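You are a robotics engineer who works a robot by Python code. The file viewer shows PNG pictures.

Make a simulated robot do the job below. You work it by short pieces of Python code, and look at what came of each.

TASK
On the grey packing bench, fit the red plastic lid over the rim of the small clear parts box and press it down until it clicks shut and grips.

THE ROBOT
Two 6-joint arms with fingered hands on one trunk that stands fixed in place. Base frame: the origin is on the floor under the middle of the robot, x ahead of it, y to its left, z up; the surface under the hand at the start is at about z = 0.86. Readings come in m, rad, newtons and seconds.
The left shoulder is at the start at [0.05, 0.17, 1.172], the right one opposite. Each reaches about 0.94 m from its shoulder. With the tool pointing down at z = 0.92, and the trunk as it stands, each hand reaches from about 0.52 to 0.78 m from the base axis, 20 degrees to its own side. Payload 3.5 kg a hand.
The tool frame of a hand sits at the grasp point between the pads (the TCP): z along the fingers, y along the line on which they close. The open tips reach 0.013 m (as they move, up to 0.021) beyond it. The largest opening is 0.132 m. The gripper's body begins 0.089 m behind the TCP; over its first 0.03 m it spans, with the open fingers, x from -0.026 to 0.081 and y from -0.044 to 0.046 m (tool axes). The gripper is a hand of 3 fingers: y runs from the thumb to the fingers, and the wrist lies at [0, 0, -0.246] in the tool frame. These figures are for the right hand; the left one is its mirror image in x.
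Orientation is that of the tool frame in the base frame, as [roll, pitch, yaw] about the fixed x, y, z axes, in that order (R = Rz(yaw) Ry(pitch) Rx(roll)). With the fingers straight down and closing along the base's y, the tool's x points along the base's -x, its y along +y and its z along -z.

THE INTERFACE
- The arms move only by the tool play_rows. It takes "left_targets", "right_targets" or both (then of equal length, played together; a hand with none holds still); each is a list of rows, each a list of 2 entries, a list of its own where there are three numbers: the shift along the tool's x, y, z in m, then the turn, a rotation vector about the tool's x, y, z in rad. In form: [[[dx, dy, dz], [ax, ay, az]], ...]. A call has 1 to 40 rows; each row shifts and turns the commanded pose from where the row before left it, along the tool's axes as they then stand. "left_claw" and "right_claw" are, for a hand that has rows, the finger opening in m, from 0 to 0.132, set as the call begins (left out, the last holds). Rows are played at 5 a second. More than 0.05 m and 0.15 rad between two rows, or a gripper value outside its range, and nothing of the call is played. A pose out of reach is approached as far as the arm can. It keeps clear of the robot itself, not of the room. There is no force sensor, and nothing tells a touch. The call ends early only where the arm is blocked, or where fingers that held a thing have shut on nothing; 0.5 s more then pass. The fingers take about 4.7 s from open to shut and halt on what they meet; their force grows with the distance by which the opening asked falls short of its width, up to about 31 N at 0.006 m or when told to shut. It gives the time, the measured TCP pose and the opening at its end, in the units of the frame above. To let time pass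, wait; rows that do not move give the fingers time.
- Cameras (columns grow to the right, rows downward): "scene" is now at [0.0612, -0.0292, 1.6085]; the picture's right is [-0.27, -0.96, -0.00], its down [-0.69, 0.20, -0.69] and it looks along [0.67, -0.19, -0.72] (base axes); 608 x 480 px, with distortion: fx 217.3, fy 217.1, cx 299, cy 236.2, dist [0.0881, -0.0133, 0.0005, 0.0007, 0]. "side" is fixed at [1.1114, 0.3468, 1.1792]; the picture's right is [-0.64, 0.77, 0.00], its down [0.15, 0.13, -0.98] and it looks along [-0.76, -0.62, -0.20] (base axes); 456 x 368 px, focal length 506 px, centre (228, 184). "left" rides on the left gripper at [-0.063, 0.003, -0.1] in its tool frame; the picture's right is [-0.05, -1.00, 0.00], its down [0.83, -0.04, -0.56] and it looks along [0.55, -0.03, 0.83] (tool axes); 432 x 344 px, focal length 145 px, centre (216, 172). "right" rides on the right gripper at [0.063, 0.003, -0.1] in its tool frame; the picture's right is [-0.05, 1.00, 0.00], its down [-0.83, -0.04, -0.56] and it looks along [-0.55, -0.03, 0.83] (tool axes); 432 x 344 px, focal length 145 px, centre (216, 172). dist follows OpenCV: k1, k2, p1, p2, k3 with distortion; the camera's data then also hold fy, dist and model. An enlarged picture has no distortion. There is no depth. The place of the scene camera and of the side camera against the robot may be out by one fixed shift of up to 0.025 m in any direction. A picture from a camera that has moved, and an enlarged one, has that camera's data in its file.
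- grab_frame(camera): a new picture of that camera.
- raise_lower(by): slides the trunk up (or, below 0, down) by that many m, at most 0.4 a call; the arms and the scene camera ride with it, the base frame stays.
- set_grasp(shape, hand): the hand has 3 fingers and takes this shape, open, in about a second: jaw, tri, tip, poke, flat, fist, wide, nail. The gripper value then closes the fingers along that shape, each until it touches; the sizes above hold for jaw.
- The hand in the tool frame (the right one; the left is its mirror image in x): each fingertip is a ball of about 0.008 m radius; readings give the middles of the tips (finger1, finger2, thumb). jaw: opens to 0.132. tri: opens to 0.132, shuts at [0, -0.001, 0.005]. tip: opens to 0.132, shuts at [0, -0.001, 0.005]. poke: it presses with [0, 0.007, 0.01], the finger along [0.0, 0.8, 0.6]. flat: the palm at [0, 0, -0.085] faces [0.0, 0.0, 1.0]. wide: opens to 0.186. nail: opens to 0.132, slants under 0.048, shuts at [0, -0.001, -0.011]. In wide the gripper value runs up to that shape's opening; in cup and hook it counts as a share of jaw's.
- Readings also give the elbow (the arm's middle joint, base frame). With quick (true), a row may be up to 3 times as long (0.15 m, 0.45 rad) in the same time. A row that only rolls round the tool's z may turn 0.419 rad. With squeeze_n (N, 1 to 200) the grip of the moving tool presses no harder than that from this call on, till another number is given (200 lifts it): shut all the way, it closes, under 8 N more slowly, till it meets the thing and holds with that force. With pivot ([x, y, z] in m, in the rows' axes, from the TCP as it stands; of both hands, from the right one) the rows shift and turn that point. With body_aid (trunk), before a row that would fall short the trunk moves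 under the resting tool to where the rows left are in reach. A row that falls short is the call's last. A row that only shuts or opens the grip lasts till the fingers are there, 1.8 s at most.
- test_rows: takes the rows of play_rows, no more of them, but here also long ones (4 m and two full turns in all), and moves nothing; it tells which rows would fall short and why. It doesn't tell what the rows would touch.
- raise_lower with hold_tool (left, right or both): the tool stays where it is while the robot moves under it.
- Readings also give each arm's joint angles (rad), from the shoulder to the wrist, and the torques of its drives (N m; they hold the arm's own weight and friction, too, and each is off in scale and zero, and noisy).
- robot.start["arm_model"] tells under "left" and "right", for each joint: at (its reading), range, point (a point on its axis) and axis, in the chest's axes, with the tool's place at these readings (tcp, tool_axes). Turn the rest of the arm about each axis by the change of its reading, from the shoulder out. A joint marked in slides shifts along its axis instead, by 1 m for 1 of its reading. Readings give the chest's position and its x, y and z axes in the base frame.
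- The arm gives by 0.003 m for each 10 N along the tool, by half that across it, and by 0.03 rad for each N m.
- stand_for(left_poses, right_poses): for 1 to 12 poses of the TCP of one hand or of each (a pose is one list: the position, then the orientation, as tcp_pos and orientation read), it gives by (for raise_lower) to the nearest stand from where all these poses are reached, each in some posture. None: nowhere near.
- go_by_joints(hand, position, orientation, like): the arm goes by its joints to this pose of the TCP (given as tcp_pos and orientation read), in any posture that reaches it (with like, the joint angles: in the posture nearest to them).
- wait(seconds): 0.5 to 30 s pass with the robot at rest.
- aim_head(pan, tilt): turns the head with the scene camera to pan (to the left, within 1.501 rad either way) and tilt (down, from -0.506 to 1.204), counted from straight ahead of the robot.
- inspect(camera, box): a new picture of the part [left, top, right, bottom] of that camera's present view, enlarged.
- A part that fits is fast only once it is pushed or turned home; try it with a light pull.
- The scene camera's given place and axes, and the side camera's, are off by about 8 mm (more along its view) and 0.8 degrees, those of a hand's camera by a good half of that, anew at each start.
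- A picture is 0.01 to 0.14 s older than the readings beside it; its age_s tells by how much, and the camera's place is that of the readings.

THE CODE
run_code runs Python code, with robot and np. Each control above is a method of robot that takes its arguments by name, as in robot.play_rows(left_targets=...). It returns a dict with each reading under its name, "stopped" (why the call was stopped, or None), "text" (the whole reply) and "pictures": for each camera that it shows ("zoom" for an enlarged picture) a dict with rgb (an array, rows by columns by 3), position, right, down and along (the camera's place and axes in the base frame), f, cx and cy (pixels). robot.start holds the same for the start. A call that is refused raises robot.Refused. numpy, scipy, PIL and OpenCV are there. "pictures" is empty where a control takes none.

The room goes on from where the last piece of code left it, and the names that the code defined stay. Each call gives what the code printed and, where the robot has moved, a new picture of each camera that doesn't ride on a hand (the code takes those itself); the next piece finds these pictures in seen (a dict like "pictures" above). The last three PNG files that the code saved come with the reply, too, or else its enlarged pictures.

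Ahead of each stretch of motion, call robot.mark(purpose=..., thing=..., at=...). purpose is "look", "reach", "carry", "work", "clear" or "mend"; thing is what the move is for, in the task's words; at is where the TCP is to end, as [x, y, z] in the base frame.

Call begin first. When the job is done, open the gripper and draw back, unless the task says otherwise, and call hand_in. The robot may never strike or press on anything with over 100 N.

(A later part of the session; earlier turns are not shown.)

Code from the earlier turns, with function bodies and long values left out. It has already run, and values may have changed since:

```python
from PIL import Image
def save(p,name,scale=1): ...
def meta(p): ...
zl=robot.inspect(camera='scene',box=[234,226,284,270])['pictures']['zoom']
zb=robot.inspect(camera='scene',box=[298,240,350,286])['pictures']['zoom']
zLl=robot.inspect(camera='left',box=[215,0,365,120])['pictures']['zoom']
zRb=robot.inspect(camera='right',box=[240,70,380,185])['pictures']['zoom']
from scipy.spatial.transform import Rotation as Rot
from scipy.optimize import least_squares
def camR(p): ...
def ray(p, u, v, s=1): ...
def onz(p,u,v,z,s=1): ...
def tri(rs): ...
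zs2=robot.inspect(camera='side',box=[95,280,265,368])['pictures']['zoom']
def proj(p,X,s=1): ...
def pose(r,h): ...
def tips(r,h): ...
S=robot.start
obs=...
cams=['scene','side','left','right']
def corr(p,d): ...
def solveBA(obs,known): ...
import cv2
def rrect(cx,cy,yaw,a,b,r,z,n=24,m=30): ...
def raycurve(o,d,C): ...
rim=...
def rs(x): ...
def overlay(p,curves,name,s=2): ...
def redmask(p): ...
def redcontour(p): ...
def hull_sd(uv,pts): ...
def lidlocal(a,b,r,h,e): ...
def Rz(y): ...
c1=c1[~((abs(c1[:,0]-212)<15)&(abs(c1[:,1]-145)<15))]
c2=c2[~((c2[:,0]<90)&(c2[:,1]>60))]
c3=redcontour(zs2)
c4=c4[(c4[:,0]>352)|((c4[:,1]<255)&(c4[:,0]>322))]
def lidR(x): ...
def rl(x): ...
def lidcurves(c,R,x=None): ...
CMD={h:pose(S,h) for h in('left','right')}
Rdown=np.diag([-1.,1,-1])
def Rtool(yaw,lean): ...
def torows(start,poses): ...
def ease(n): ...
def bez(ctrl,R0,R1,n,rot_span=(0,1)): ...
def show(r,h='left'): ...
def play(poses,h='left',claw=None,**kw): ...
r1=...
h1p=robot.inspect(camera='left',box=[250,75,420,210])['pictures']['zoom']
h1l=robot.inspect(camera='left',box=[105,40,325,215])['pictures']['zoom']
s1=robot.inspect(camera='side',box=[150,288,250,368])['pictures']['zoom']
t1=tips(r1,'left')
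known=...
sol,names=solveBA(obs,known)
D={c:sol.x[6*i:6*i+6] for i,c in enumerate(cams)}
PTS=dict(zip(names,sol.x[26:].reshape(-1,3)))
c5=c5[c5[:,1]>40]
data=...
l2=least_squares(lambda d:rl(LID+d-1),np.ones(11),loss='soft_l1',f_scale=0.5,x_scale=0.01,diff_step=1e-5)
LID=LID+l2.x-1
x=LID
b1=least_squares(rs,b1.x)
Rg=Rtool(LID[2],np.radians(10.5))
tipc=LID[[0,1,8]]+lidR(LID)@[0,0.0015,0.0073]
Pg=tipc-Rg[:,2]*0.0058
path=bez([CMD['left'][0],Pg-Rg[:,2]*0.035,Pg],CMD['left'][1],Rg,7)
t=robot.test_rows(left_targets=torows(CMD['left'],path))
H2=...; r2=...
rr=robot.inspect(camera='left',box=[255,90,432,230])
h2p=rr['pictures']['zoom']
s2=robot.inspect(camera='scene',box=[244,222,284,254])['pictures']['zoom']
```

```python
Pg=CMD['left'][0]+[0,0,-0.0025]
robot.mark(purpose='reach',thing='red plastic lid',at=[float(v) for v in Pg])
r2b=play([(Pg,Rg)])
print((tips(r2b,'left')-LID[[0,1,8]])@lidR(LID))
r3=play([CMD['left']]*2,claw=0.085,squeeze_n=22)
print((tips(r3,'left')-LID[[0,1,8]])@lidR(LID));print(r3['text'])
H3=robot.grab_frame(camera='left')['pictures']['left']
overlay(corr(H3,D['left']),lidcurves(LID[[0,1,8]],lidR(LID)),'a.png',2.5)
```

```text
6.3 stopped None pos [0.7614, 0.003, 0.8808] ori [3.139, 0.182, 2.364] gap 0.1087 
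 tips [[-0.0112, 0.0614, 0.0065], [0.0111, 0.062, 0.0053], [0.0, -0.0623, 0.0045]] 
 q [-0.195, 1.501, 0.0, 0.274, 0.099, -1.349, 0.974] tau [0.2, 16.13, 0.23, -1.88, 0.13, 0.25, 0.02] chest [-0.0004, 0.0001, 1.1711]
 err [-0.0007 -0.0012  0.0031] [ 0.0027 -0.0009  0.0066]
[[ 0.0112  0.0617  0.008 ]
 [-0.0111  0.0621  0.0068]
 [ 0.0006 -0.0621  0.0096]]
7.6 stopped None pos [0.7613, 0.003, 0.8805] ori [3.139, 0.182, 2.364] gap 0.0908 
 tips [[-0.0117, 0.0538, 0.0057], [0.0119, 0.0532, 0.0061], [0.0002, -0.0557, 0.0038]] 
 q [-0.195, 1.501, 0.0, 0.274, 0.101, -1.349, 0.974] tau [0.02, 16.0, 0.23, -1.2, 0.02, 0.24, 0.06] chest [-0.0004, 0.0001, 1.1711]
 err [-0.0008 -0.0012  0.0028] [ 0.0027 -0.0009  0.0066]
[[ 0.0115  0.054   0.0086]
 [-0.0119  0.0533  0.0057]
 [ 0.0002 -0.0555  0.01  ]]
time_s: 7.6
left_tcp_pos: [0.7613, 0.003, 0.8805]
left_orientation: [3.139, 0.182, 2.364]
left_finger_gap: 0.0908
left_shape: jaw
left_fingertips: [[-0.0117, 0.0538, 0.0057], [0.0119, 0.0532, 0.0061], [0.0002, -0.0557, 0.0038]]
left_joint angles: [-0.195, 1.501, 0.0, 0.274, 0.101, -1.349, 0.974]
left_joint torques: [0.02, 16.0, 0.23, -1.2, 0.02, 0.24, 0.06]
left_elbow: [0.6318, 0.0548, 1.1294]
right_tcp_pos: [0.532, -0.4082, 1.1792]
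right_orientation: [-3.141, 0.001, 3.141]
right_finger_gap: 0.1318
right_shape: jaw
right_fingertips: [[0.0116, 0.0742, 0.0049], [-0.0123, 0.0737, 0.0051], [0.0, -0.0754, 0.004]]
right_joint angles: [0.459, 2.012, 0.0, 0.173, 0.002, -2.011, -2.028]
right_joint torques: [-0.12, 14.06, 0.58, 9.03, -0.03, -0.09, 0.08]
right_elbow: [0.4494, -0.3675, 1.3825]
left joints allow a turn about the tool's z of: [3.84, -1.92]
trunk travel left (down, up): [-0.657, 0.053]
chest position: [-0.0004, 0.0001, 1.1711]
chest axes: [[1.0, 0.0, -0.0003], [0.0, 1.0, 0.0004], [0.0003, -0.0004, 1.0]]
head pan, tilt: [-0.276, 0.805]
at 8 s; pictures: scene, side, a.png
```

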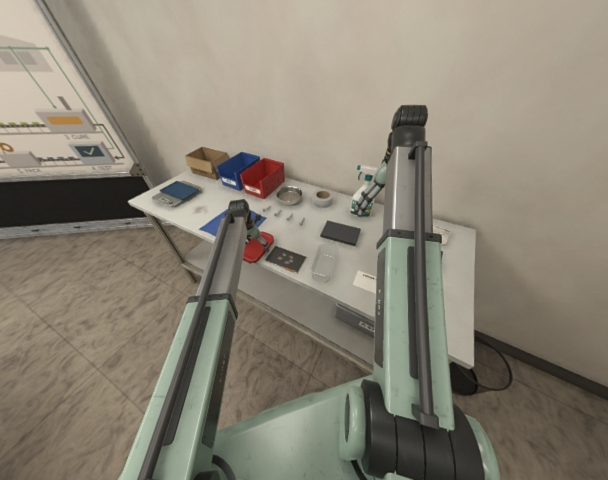

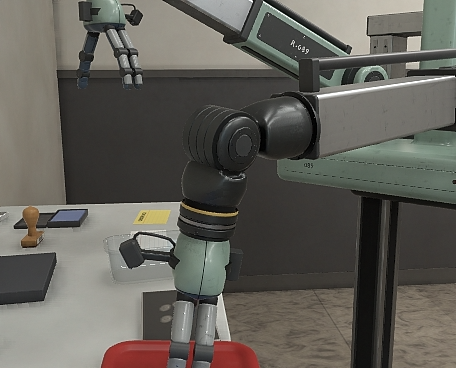

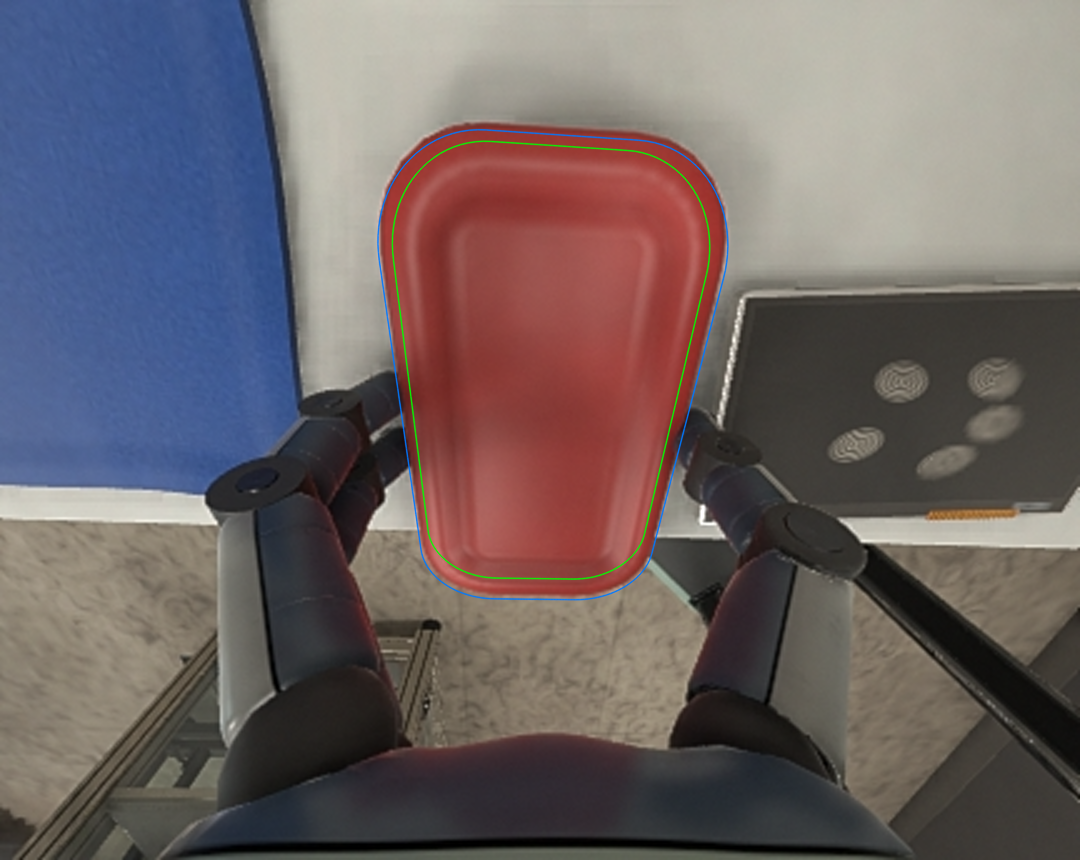

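```python
p3,R3=pose(r3,'left');CMD['left']=(p3,R3)
lid_t=R3.T@(LID[[0,1,8]]-p3); x=LID.copy();x[10]=0.003; lid_R=R3.T@lidR(x)
print(lid_t,Rot.from_matrix(lid_R@Rdown).as_rotvec())
BOX=b1.x.copy()
def tool_for_lid(c,Rl): R=Rl@lid_R.T; return np.array(c)-R@lid_t,R
Ph,Rh=tool_for_lid([BOX[0],BOX[1],0.952],Rz(BOX[2]))
path=bez([p3,p3+[-0.012,0.008,0.13],Ph+[0,0,0.07],Ph],R3,Rh,18,(0.15,0.85))
for q,Q in path: print(q+Q@lid_t)
t=robot.test_rows(left_targets=torows(CMD['left'],path));print(t['text'])
if 'every row is in reach' in t['text']:
    robot.mark(purpose='carry',thing='red plastic lid',at=[float(v) for v in Ph-[0,0,0.035]])
    r4=play(path)
    H4=robot.grab_frame(camera='left')['pictures']['left']
    p4,R4=pose(r4,'left');cv=lidcurves(p4+R4@lid_t,R4@lid_R)+[rrect(*BOX[:7])]
    overlay(corr(H4,D['left']),cv,'a.png',2.5)
    s4=robot.inspect(camera='side',box=[85,180,225,293])['pictures']['zoom'];overlay(corr(s4,D['side']),cv,'b.png',2)
    g4=robot.inspect(camera='right',box=[235,65,360,165])['pictures']['zoom'];overlay(corr(g4,D['right']),cv,'c.png',2)
```

```text
[ 0.0011 -0.0001  0.0134] [0.0004 0.1087 0.0064]
[0.7619 0.0022 0.8706]
[0.7604 0.0019 0.8804]
[ 0.7567 -0.0007  0.8952]
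[ 0.7496 -0.0076  0.9129]
[ 0.7389 -0.0199  0.9309]
[ 0.7251 -0.0371  0.9473]
[ 0.7089 -0.0581  0.9612]
[ 0.6913 -0.0818  0.9724]
[ 0.6729 -0.107   0.9808]
[ 0.6543 -0.1328  0.9866]
[ 0.6361 -0.1584  0.9896]
[ 0.6189 -0.1828  0.9901]
[ 0.6031 -0.2053  0.9878]
[ 0.5896 -0.2249  0.9828]
[ 0.579  -0.2402  0.9749]
[ 0.5726 -0.2497  0.9646]
[ 0.5705 -0.2527  0.9555]
[ 0.5703 -0.253   0.952 ]
every row is in reach
left fingertips at the last pose, as now bent (base frame): [[0.609, -0.213, 0.961], [0.59, -0.2, 0.958], [0.538, -0.297, 0.962]]
11.5 stopped None pos [0.5691, -0.251, 0.9661] ori [-3.137, 0.109, 2.543] gap 0.0908 
 tips [[-0.0117, 0.0538, 0.0057], [0.0119, 0.0532, 0.0061], [0.0002, -0.0557, 0.0038]] 
 q [-0.682, 1.632, 0.0, 0.223, -0.003, -1.522, 1.653] tau [0.39, 15.07, 0.09, 1.56, 0.07, 0.24, 0.08] chest [-0.0006, -0.0003, 1.1711]
 err [-0.001   0.0017  0.0007] [-0.004   0.0023 -0.0096]
at 12 s; pictures: scene, side, a.png, b.png, c.png
```

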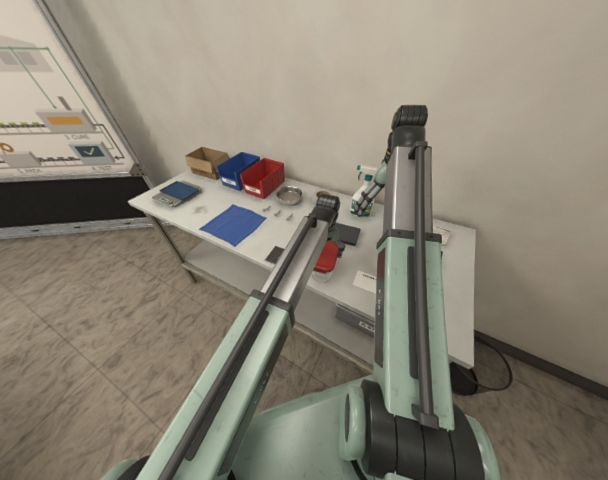

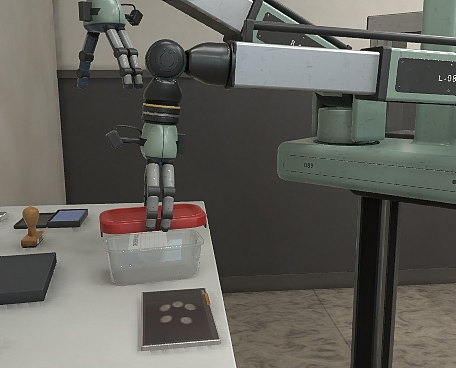

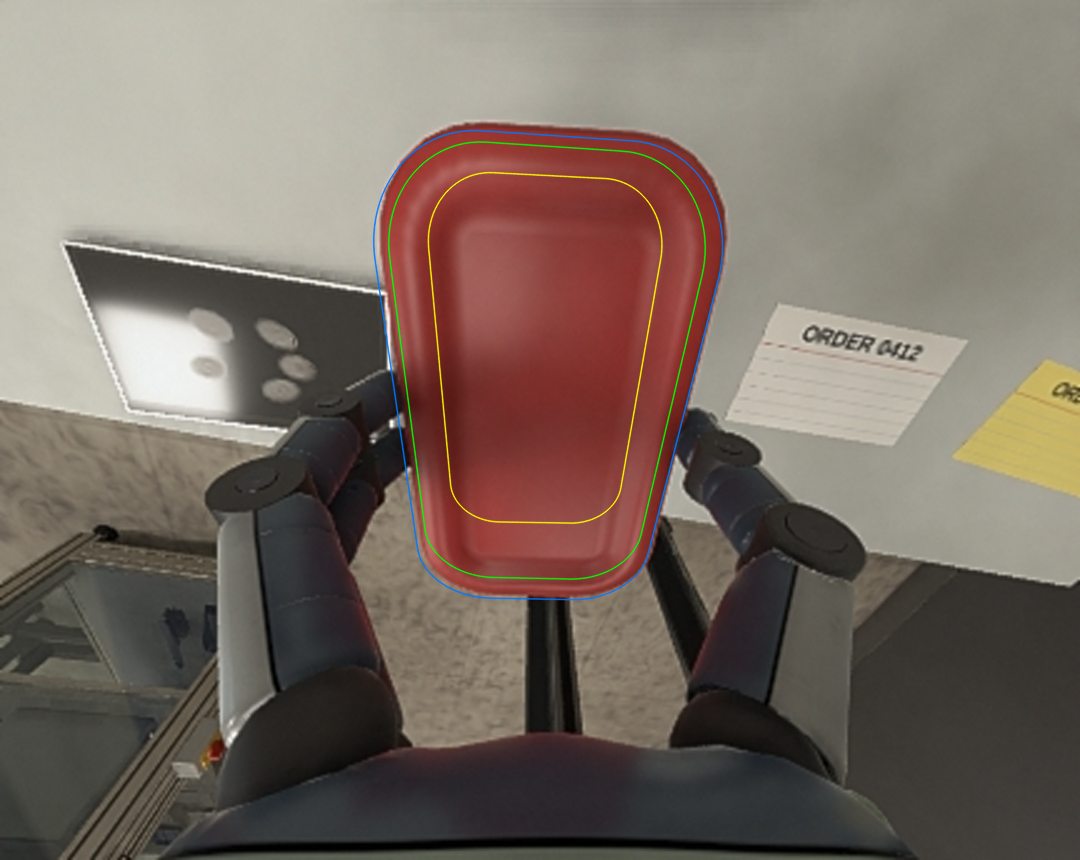

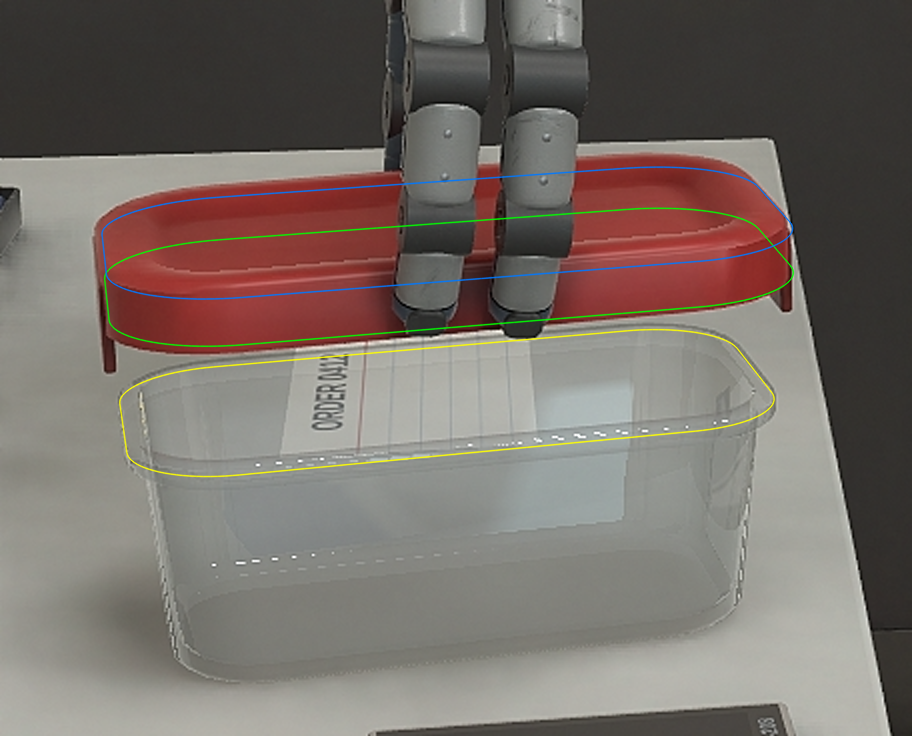

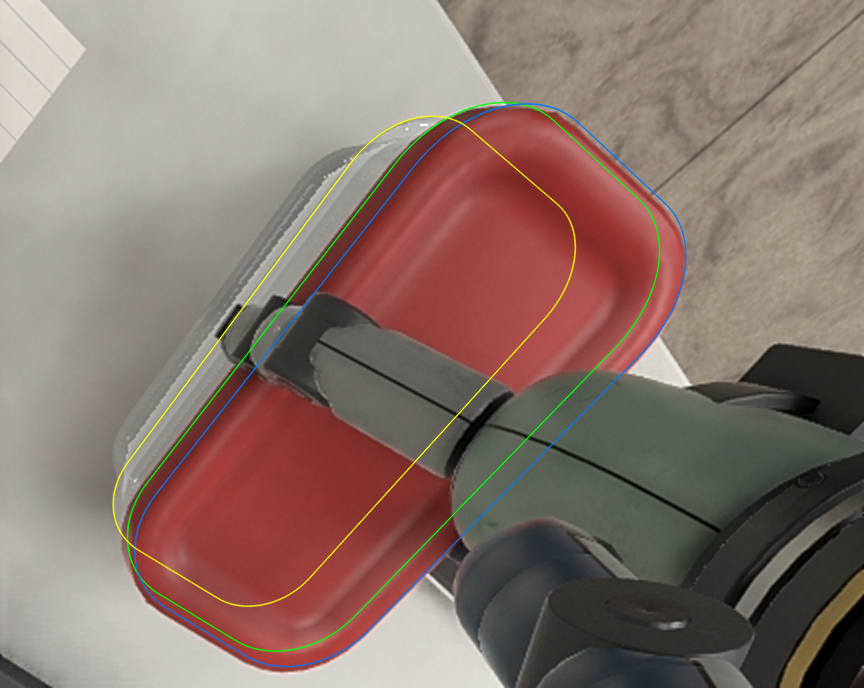

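```python
def fix(p,c):
    q=dict(p)
    for k in('position','right','down','along'): q[k]=S['pictures'][c][k]
    return corr(q,D[c])
c4s=robot.inspect(camera='scene',box=[298,236,356,286])['pictures']['zoom']
h4l=robot.inspect(camera='left',box=[90,40,350,247])['pictures']['zoom']
def hullpts(p):
    m=redmask(p).astype(np.uint8);m=cv2.morphologyEx(m,cv2.MORPH_OPEN,np.ones((2,2),np.uint8)) if False else m
    cs,_=cv2.findContours(m,cv2.RETR_EXTERNAL,cv2.CHAIN_APPROX_NONE)
    return np.vstack([c[:,0,:] for c in cs if cv2.contourArea(c)>300]).astype(float)
def fitlid(views,x0,free_shape=True,tol=3.0):
    x=x0.copy()
    for it,tl in enumerate((tol,1.3,0.8)):
        P=lidlocal(*x[3:8])@lidR(x).T+x[[0,1,8]];dat=[]
        for p in views:
            c=hullpts(p);k=(x[[0,1,8]]-p['position'])@p['along']/p['f']*1000
            c=c[np.abs(hull_sd(proj(p,P),c)+0.5)*k<tl]
            # drop the tabs
            keep=np.ones(len(c),bool)
            for sg in(-1,1):
                T=np.array([[sg*(x[3]+dx),y,z] for dx in(-0.001,0.002) for y in(-0.026,0.026) for z in(-0.011,0.012)])@lidR(x).T+x[[0,1,8]]
                keep&=hull_sd(proj(p,T),c)*k>0.8
            c=c[keep];dat.append((p,c[::max(1,len(c)//200)],k))
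        def rr(d):
            y=x+d-1;P=lidlocal(*y[3:8])@lidR(y).T+y[[0,1,8]]
            return np.concatenate([(hull_sd(proj(p,P),c)+0.5)*k for p,c,k in dat]+[(y[3:8]-x0[3:8])*(500 if free_shape else 50000)])
        s=least_squares(rr,np.ones(11),loss='soft_l1' if free_shape else 'huber',f_scale=0.4,x_scale=0.01,diff_step=1e-5);x=x+s.x-1
    return x,np.std(s.fun),dat
x0=LID.copy();x0[[0,1,8]]=p4+R4@lid_t;e=Rot.from_matrix(R4@lid_R).as_euler('xyz');x0[[10,9,2]]=e;print(x0)
V=[fix(s4,'side'),fix(g4,'right'),fix(c4s,'scene')]
X4,sd,dat=fitlid(V,x0);print(X4,sd)
print(fitlid(V+[corr(h4l,D['left'])],x0)[:2])
def boxhull(x): return np.vstack([rrect(*x[:6],x[6]-x[7],m=2),rrect(*x[:6],x[6]-0.001,m=2),rrect(x[0],x[1],x[2],x[3]-0.001,x[4]-0.001,x[5]-0.001,x[6],m=2)])
def fitbox(use):
    def rb(d):
        x=np.r_[BOX[:6],0.922,0.005]+d-1;P=boxhull(x);r=[]
        for c,p,s,l in rim:
            if c not in use: continue
            q=corr(p,D[c]);k=(np.array([x[0],x[1],x[6]])-q['position'])@q['along']/q['f']/s*1000
            r+=list(hull_sd(proj(q,P,s),np.array(l,float))*k)
        return np.array(r)
    s=least_squares(rb,np.ones(8),loss='soft_l1',f_scale=0.4,x_scale=0.01,diff_step=1e-5);return np.r_[BOX[:6],0.922,0.005]+s.x-1,np.std(s.fun)
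print(fitbox(cams));BX,sd=fitbox(('side','right','scene'));print(BX,sd)
cv=lidcurves(X4[[0,1,8]],lidR(X4),X4)+[rrect(*BX[:6],BX[6]-BX[7])]
for p,n,s in zip(V,'abc',(2,2,1.5)): overlay(p,cv,n+'.png',s)
```

```text
[ 0.5693 -0.2513 -0.6055  0.0844  0.0486  0.03    0.0162  0.0046  0.9527
 -0.0003 -0.0046]
[ 0.5703 -0.2514 -0.6012  0.0842  0.0479  0.0297  0.0164  0.0007  0.9515
  0.0048 -0.0099] 0.24668877006675746
(array([ 0.5696, -0.2531, -0.6028,  0.0836,  0.0462,  0.0282,  0.0154,
       -0.0008,  0.951 ,  0.0042, -0.0213]), np.float64(0.2494816449808036))
(array([ 0.5709, -0.2523, -0.5923,  0.0808,  0.0448,  0.0256,  0.9218,
        0.005 ]), np.float64(0.8776955245634868))
[ 0.5709 -0.2524 -0.5904  0.0808  0.0449  0.0258  0.9221  0.0053] 0.6098550197196226
at 12 s; pictures: a.png, b.png, c.png
```

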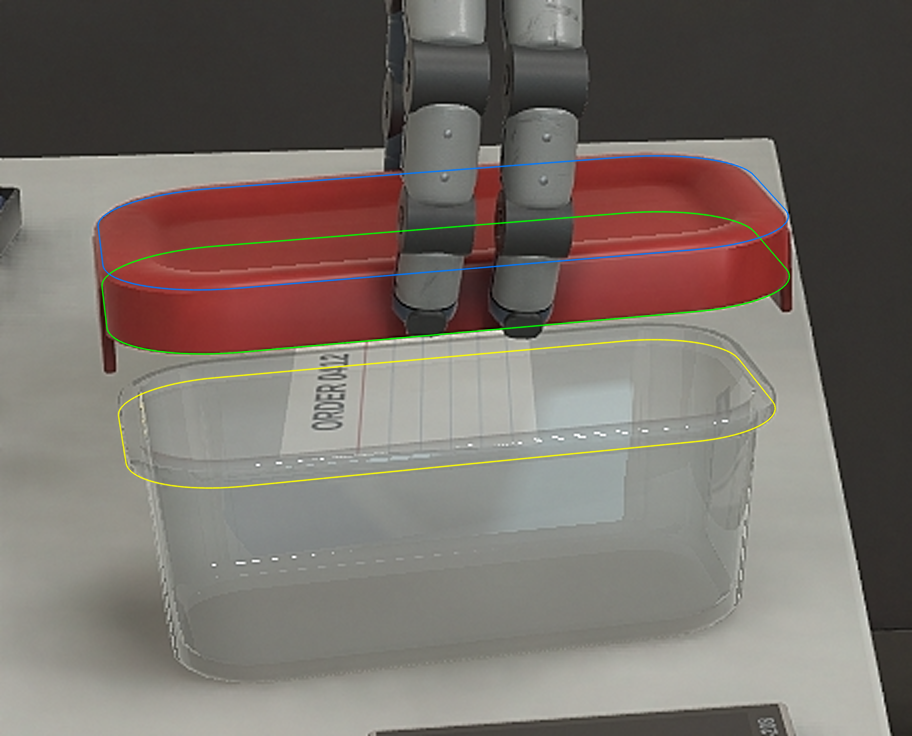

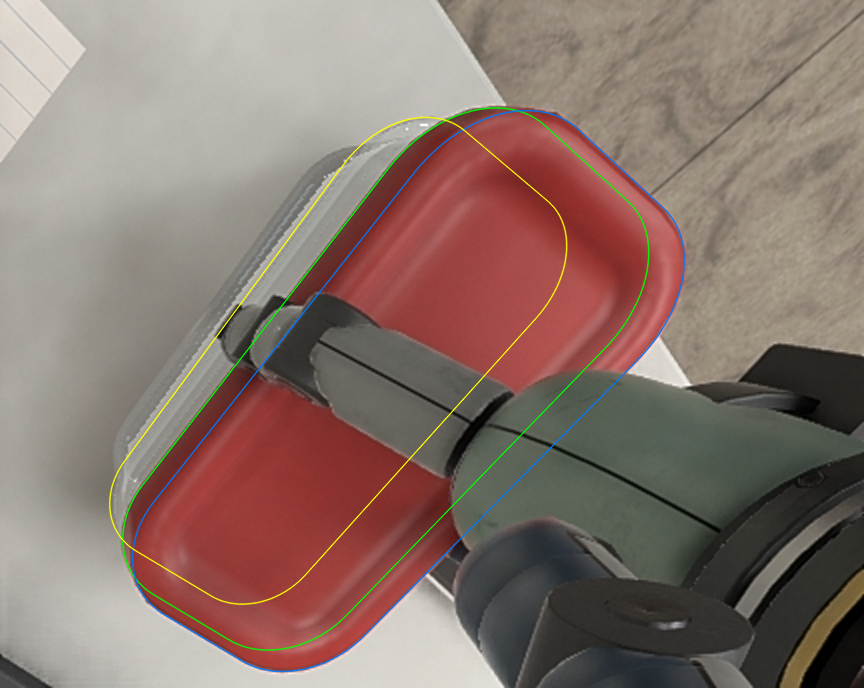

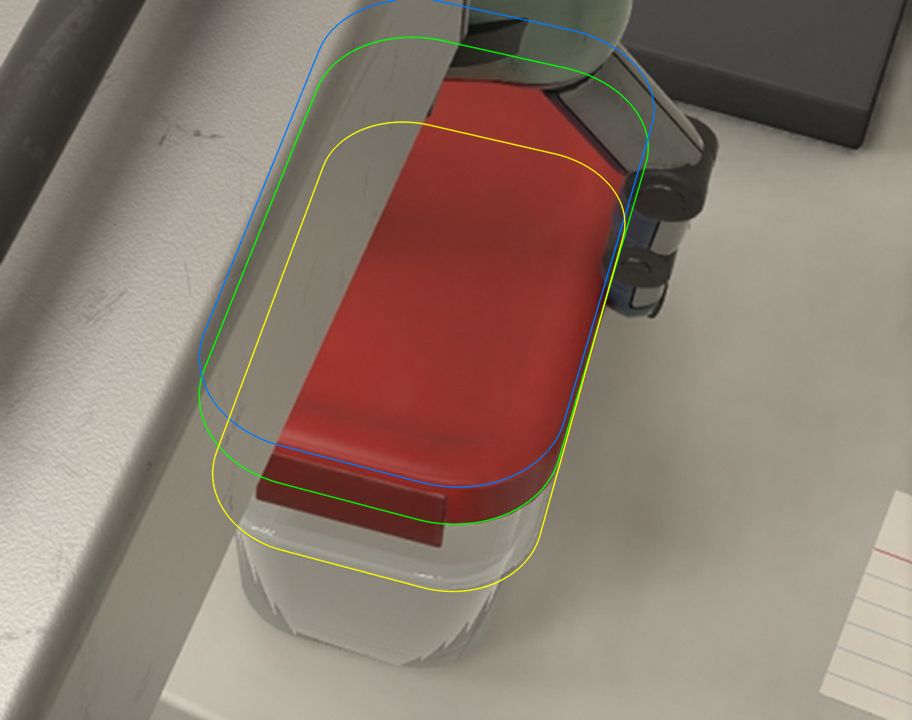

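```python
def lid_move(r,X,c_new,R_new):
    p,R=pose(r,'left');CMD['left']=(p,R)
    dR=R_new@lidR(X).T
    return np.array(c_new)+dR@(p-X[[0,1,8]]),dR@R
Xe=X4.copy();Xe[9]=0.003;Xe[10]=-0.007
P5,R5=lid_move(r4,Xe,[0.5708,-0.2524,0.9245],Rz(-0.593))
robot.mark(purpose='carry',thing='red plastic lid',at=[float(v) for v in P5-[0,0,0.008]])
r5=play(bez([p4,P5+[0,0,0.015],P5],R4,R5,6,(0,0.5)))
def look(r,Xprev,rprev,fit=True):
    p,R=pose(r,'left');q,Q=pose(rprev,'left')
    x0=Xprev.copy();x0[[0,1,8]]=p+R@Q.T@(Xprev[[0,1,8]]-q);x0[[10,9,2]]=Rot.from_matrix(R@Q.T@lidR(Xprev)).as_euler('xyz')
    V=[fix(robot.inspect(camera=c,box=b)['pictures']['zoom'],c) for c,b in(('side',[90,195,215,296]),('right',[235,65,360,165]),('scene',[298,236,356,286]))]
    X,sd,_=fitlid(V,x0,free_shape=False);print('pred',x0[[0,1,8,2,9,10]],'\nfit ',X[[0,1,8,2,9,10]],sd)
    return X,V
X5,V5=look(r5,X4,r4)
for p,n,s in zip(V5,'abc',(2,2,1.5)): save(p,n+'.png',s)
```

```text
13.1 stopped None pos [0.5694, -0.2508, 0.9392] ori [3.136, 0.114, 2.549] gap 0.0908 
 tips [[-0.0117, 0.0538, 0.0057], [0.0119, 0.0532, 0.0061], [0.0002, -0.0557, 0.0038]] 
 q [-0.688, 1.59, 0.0, 0.22, -0.017, -1.477, 1.667] tau [-0.31, 14.65, 0.22, 0.77, -0.05, 0.22, 0.13] chest [-0.0006, -0.0003, 1.1711]
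 err [-0.0001  0.0012  0.0001] [ 0.0015 -0.0034 -0.001 ]
pred [ 0.5708 -0.2511  0.9246 -0.594  -0.0002  0.0002] 
fit  [ 0.5701 -0.2512  0.9243 -0.5918  0.0017  0.0021] 0.23386118737004133
at 13 s; pictures: scene, side, a.png, b.png, c.png
```

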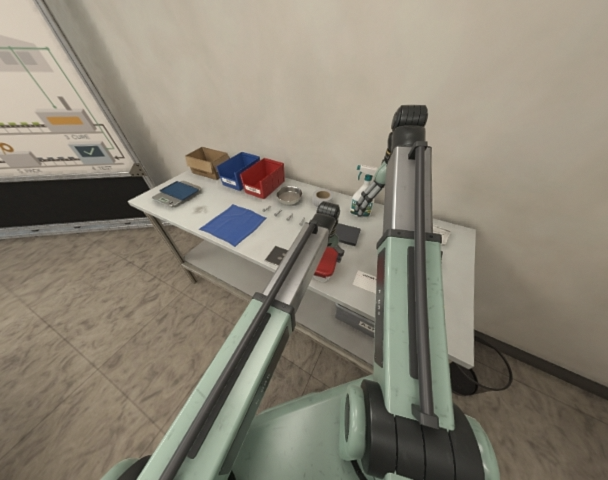

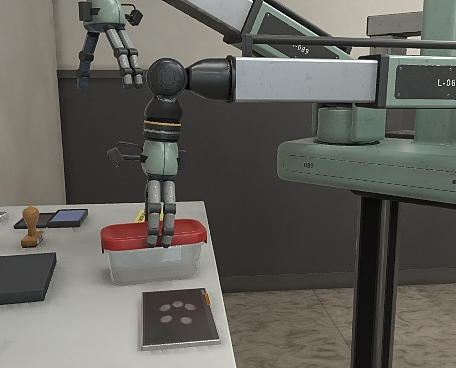

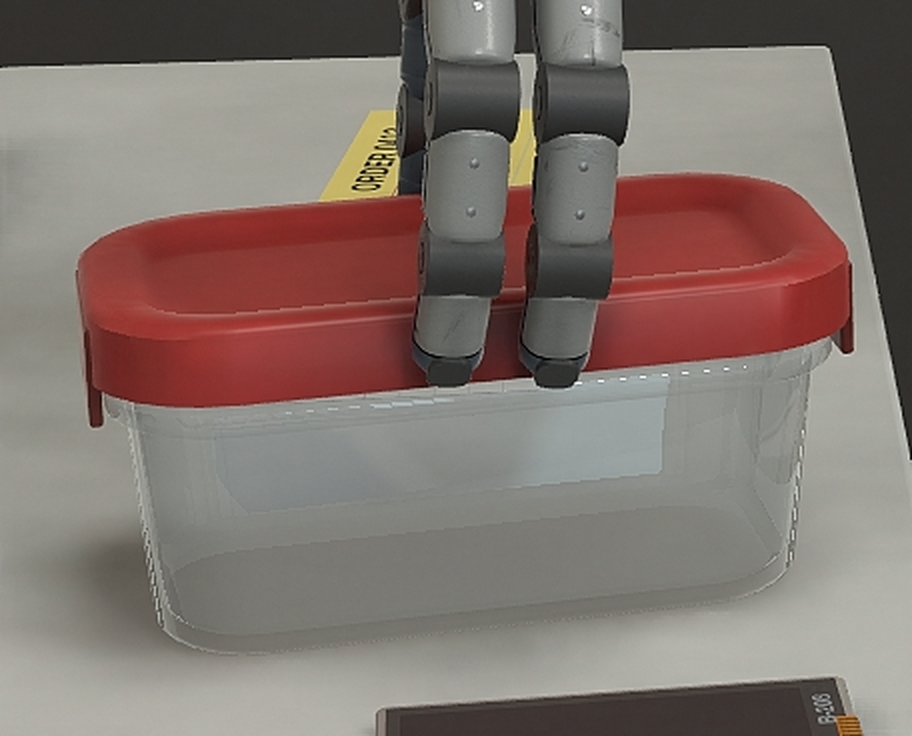

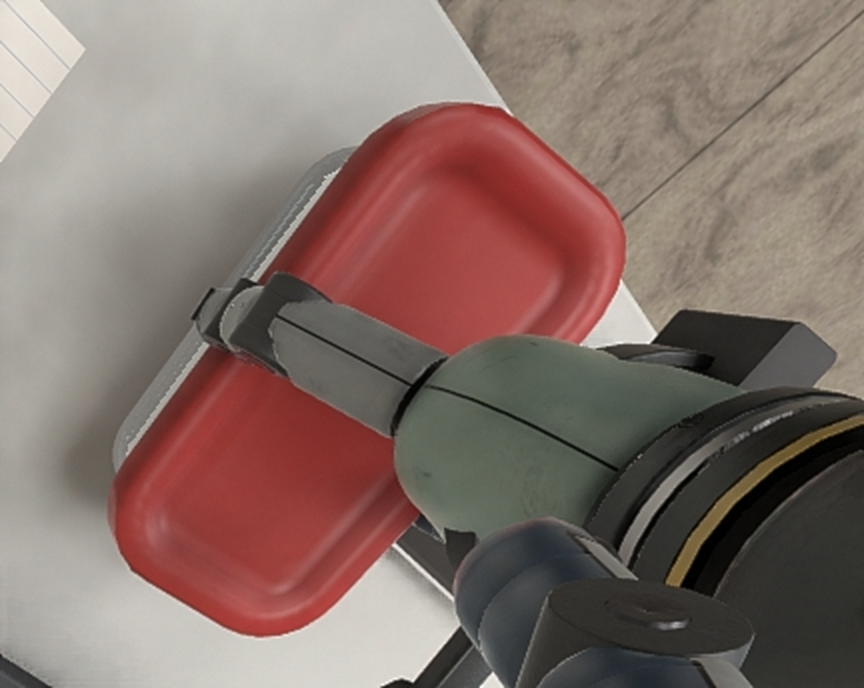

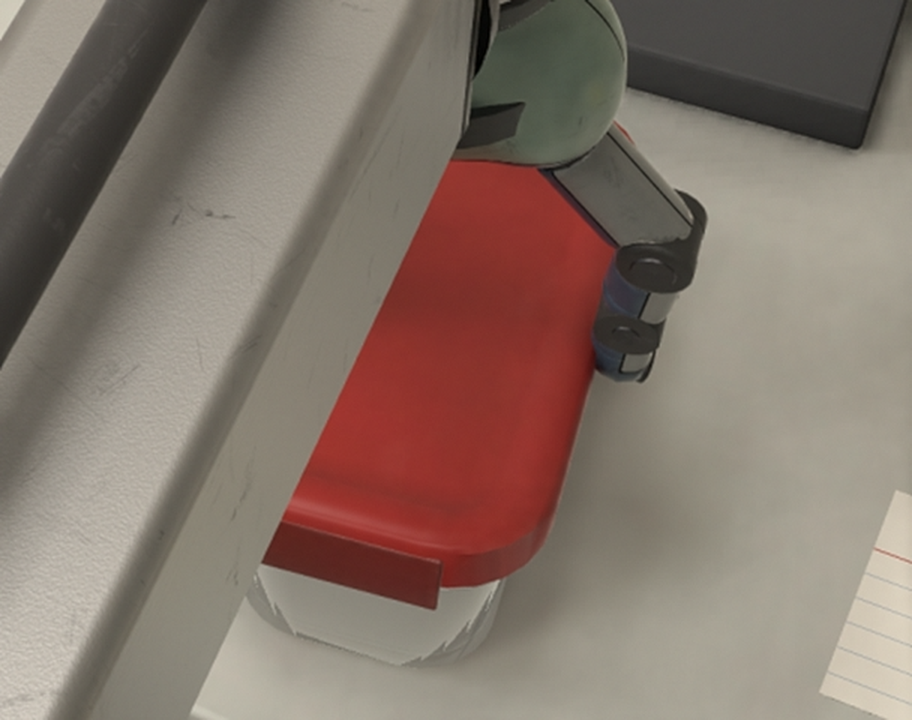

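```python
p5,R5m=pose(r5,'left');CMD['left']=(p5,R5m)
d=np.array([0.0007,-0.0013,0])
robot.mark(purpose='work',thing='red plastic lid',at=[float(v) for v in p5+d-[0,0,0.012]])
r6=play([(p5+d-[0,0,z],R5m) for z in (0.001,0.003,0.006,0.009,0.012)])
X6,V6=look(r6,X5,r5)
for p,n,s in zip(V6,'abc',(2,2,1.5)): save(p,n+'.png',s)
```

```text
14.3 stopped None pos [0.5689, -0.252, 0.9343] ori [3.13, 0.118, 2.549] gap 0.0889 
 tips [[-0.0123, 0.0534, 0.0053], [0.0123, 0.0527, 0.0045], [0.0002, -0.0557, 0.0038]] 
 q [-0.689, 1.581, 0.0, 0.222, -0.023, -1.464, 1.669] tau [0.26, 5.64, 0.13, 1.01, 0.1, -0.02, 0.12] chest [-0.0013, 0.0006, 1.1719]
 err [-0.0012  0.0001  0.0071] [ 0.0027 -0.0066  0.0007]
pred [ 0.5697 -0.2524  0.9194 -0.5911 -0.0023  0.0081] 
fit  [ 0.5714 -0.2529  0.9213 -0.5929  0.0063  0.017 ] 0.2251501986724688
at 14 s; pictures: scene, side, a.png, b.png, c.png
```

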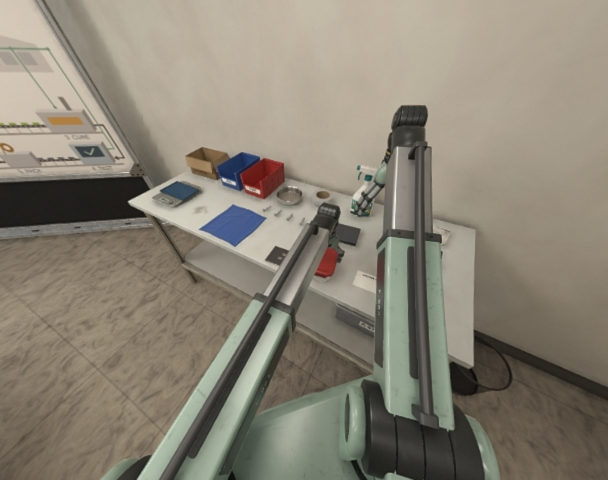

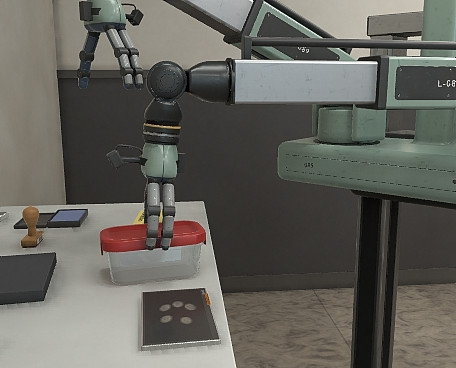

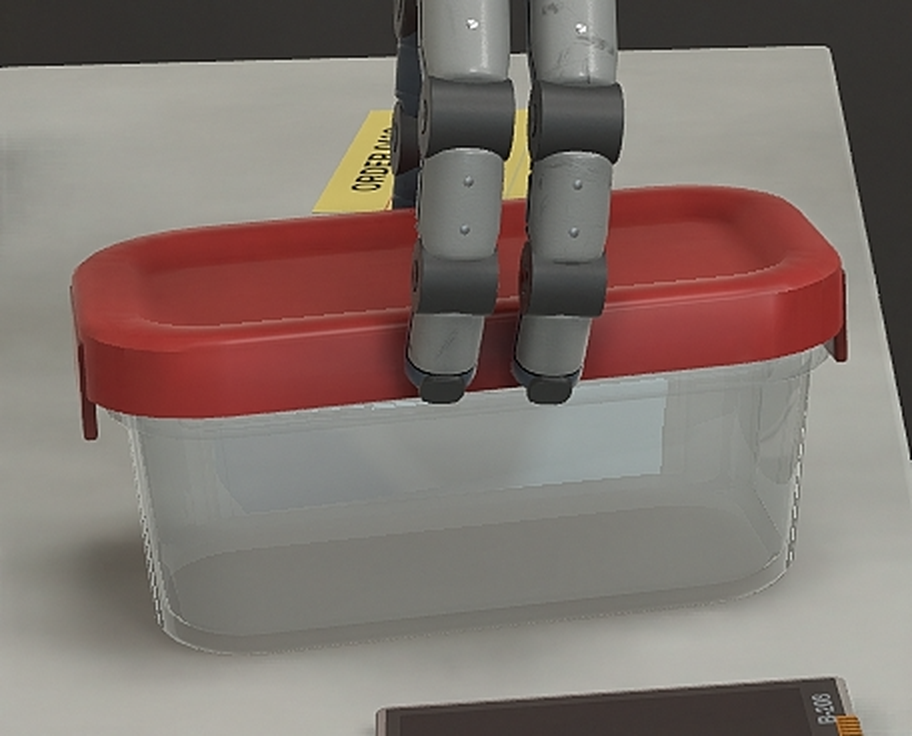

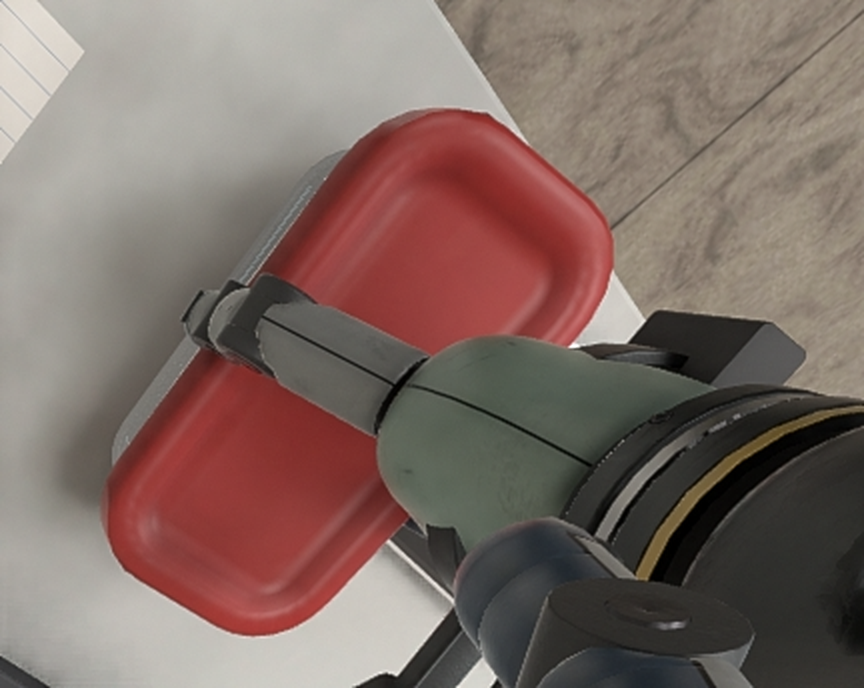

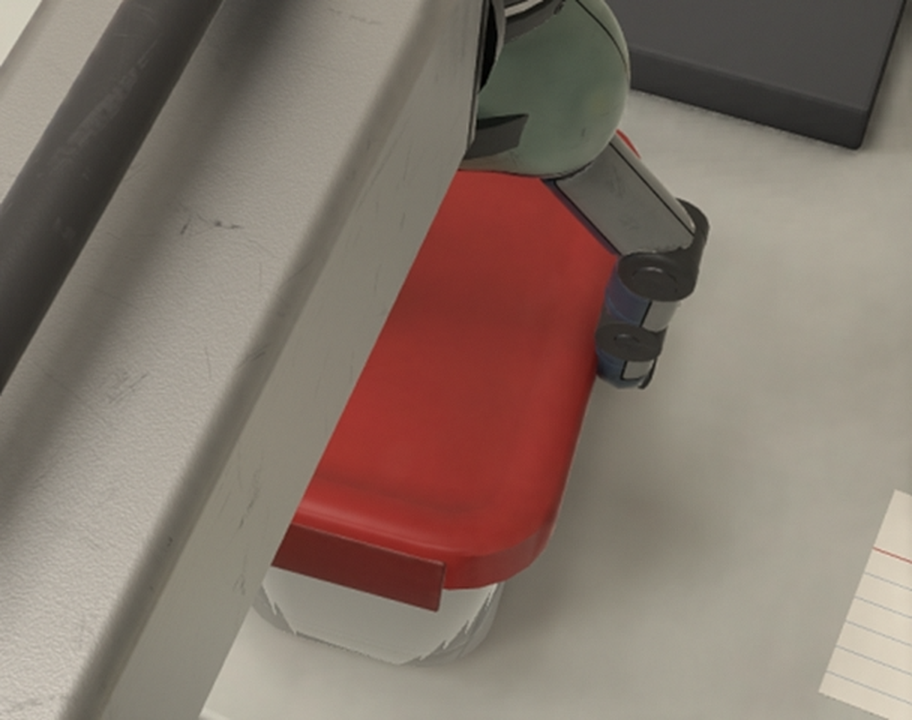

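```python
from scipy.ndimage import map_coordinates,gaussian_filter1d
def ortho(p,z,res=0.00025,ext=(0.1,0.0625)):
    xs=np.arange(-ext[0],ext[0],res);ys=np.arange(ext[1],-ext[1],-res);Xg,Yg=np.meshgrid(xs,ys)
    P=np.c_[Xg.ravel(),Yg.ravel(),np.zeros(Xg.size)]@Rz(BX[2]).T+[BX[0],BX[1],z]
    uv=proj(p,P).reshape(*Xg.shape,2).astype(np.float32)
    im=cv2.remap(np.asarray(p['rgb']).astype(np.uint8),uv[...,0],uv[...,1],cv2.INTER_CUBIC)
    for o,col in((0,(0,0,255)),(0.0033,(0,255,0))):
        C=rrect(0,0,0,BX[3]+o,BX[4]+o,BX[5]+o,0,n=8,m=14)
        for q in C: cv2.circle(im,(int(round((q[0]+ext[0])/res)),int(round((ext[1]-q[1])/res))),1,col,-1)
    return im
def stretch(p):
    q=dict(p);a=np.asarray(p['rgb']).astype(float);m=np.median(a);q['rgb']=np.clip((a-m)*3+140,0,255);return q
A=np.hstack([ortho(stretch(fix(zb,'scene')),0.9195),ortho(V6[2],0.921)]);B=np.hstack([ortho(stretch(fix(zRb,'right')),0.9195),ortho(V6[1],0.921)])
Image.fromarray(np.vstack([A,B])).save('a.png')
e1=robot.inspect(camera='side',box=[92,222,142,262])['pictures']['zoom'];e2=robot.inspect(camera='side',box=[165,217,215,257])['pictures']['zoom']
save({'rgb':np.hstack([e1['rgb'],e2['rgb']])},'b.png',1.7)
H6=robot.inspect(camera='left',box=[90,40,350,247])['pictures']['zoom']
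save({'rgb':np.hstack([h4l['rgb'],H6['rgb']])},'c.png',1.8)
```

```text
at 14 s; pictures: a.png, b.png, c.png
```

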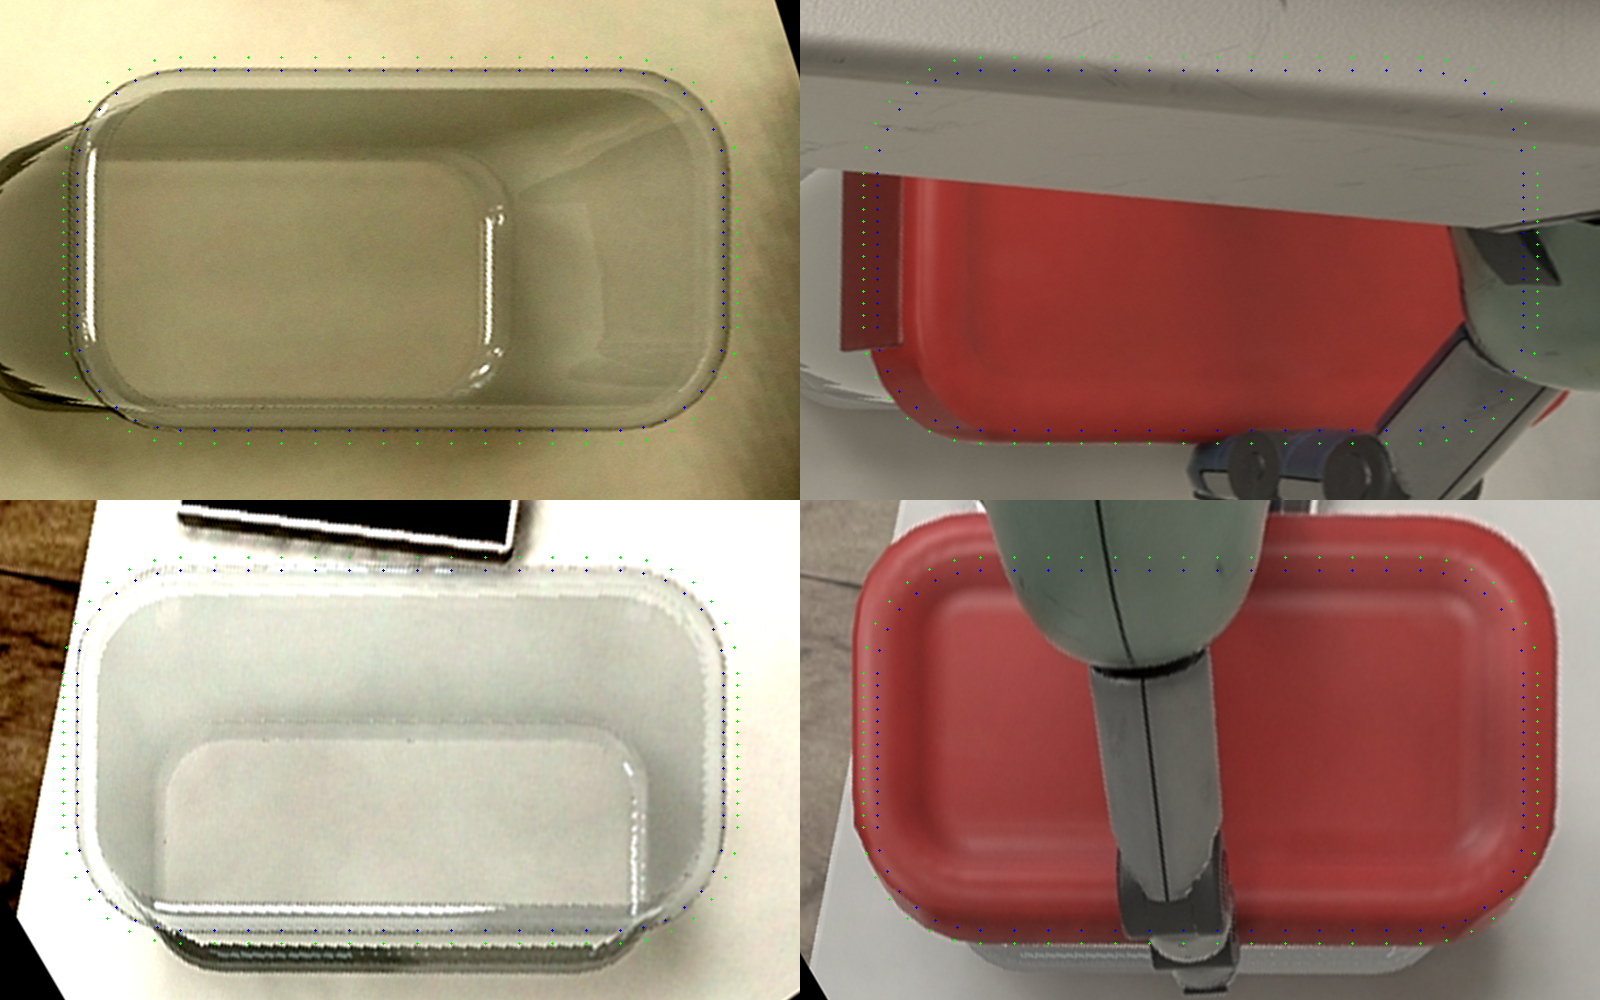

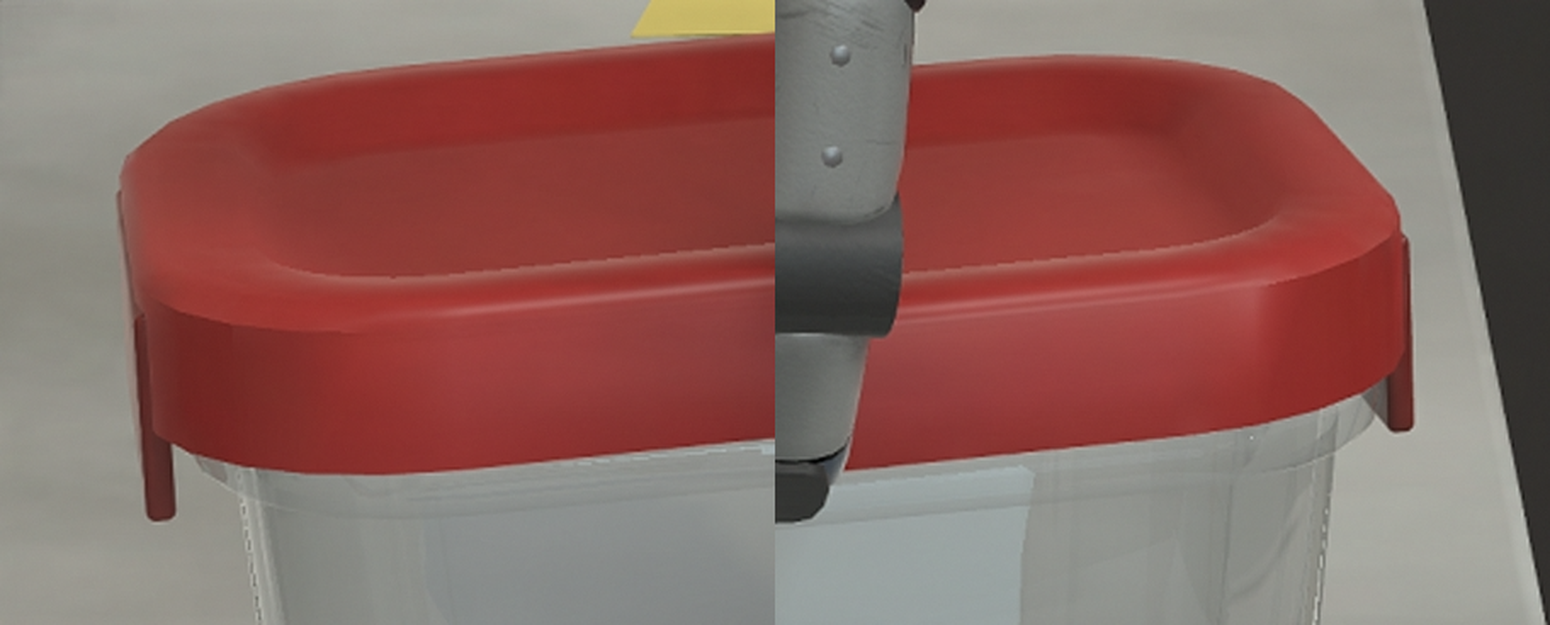

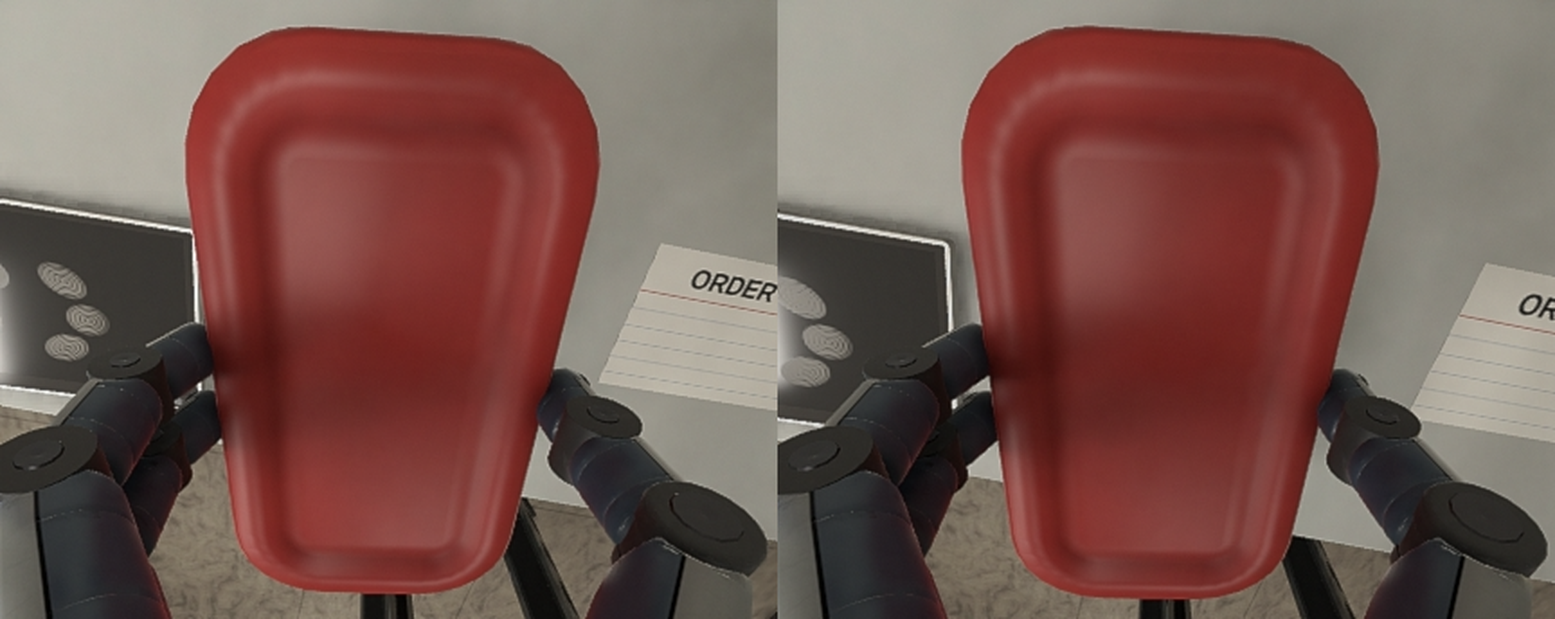

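```python
pc,Rc=CMD['left']
robot.mark(purpose='work',thing='red plastic lid',at=[float(pc[0]),float(pc[1]),0.924])
r7=play([(pc-[0,0,z],Rc) for z in (0.002,0.004,0.006)],claw=0.082,squeeze_n=31)
print('F',(14.7-r7['left_joint torques'][1])/0.668)
X7,V7=look(r7,X6,r6)
for p,n,s in zip(V7,'abc',(2,2,1.5)): save(p,n+'.png',s)
```

```text
15.4 stopped None pos [0.5704, -0.2533, 0.9324] ori [3.12, 0.122, 2.548] gap 0.0867 
 tips [[-0.0115, 0.0519, 0.0053], [0.0123, 0.0527, 0.0045], [0.0002, -0.0557, 0.0038]] 
 q [-0.693, 1.578, 0.0, 0.222, -0.031, -1.459, 1.672] tau [0.5, -0.41, 0.03, 1.29, 0.38, -0.37, 0.12] chest [-0.0015, -0.0012, 1.1712]
 err [ 0.0003 -0.0012  0.0112] [ 0.0087 -0.0155  0.0009]
F 22.619760479041915
pred [ 0.573  -0.2541  0.9195 -0.5927  0.0023  0.0269] 
fit  [ 0.5718 -0.2533  0.9211 -0.5928  0.0127  0.03  ] 0.24160287862368302
at 15 s; pictures: scene, side, a.png, b.png, c.png
```

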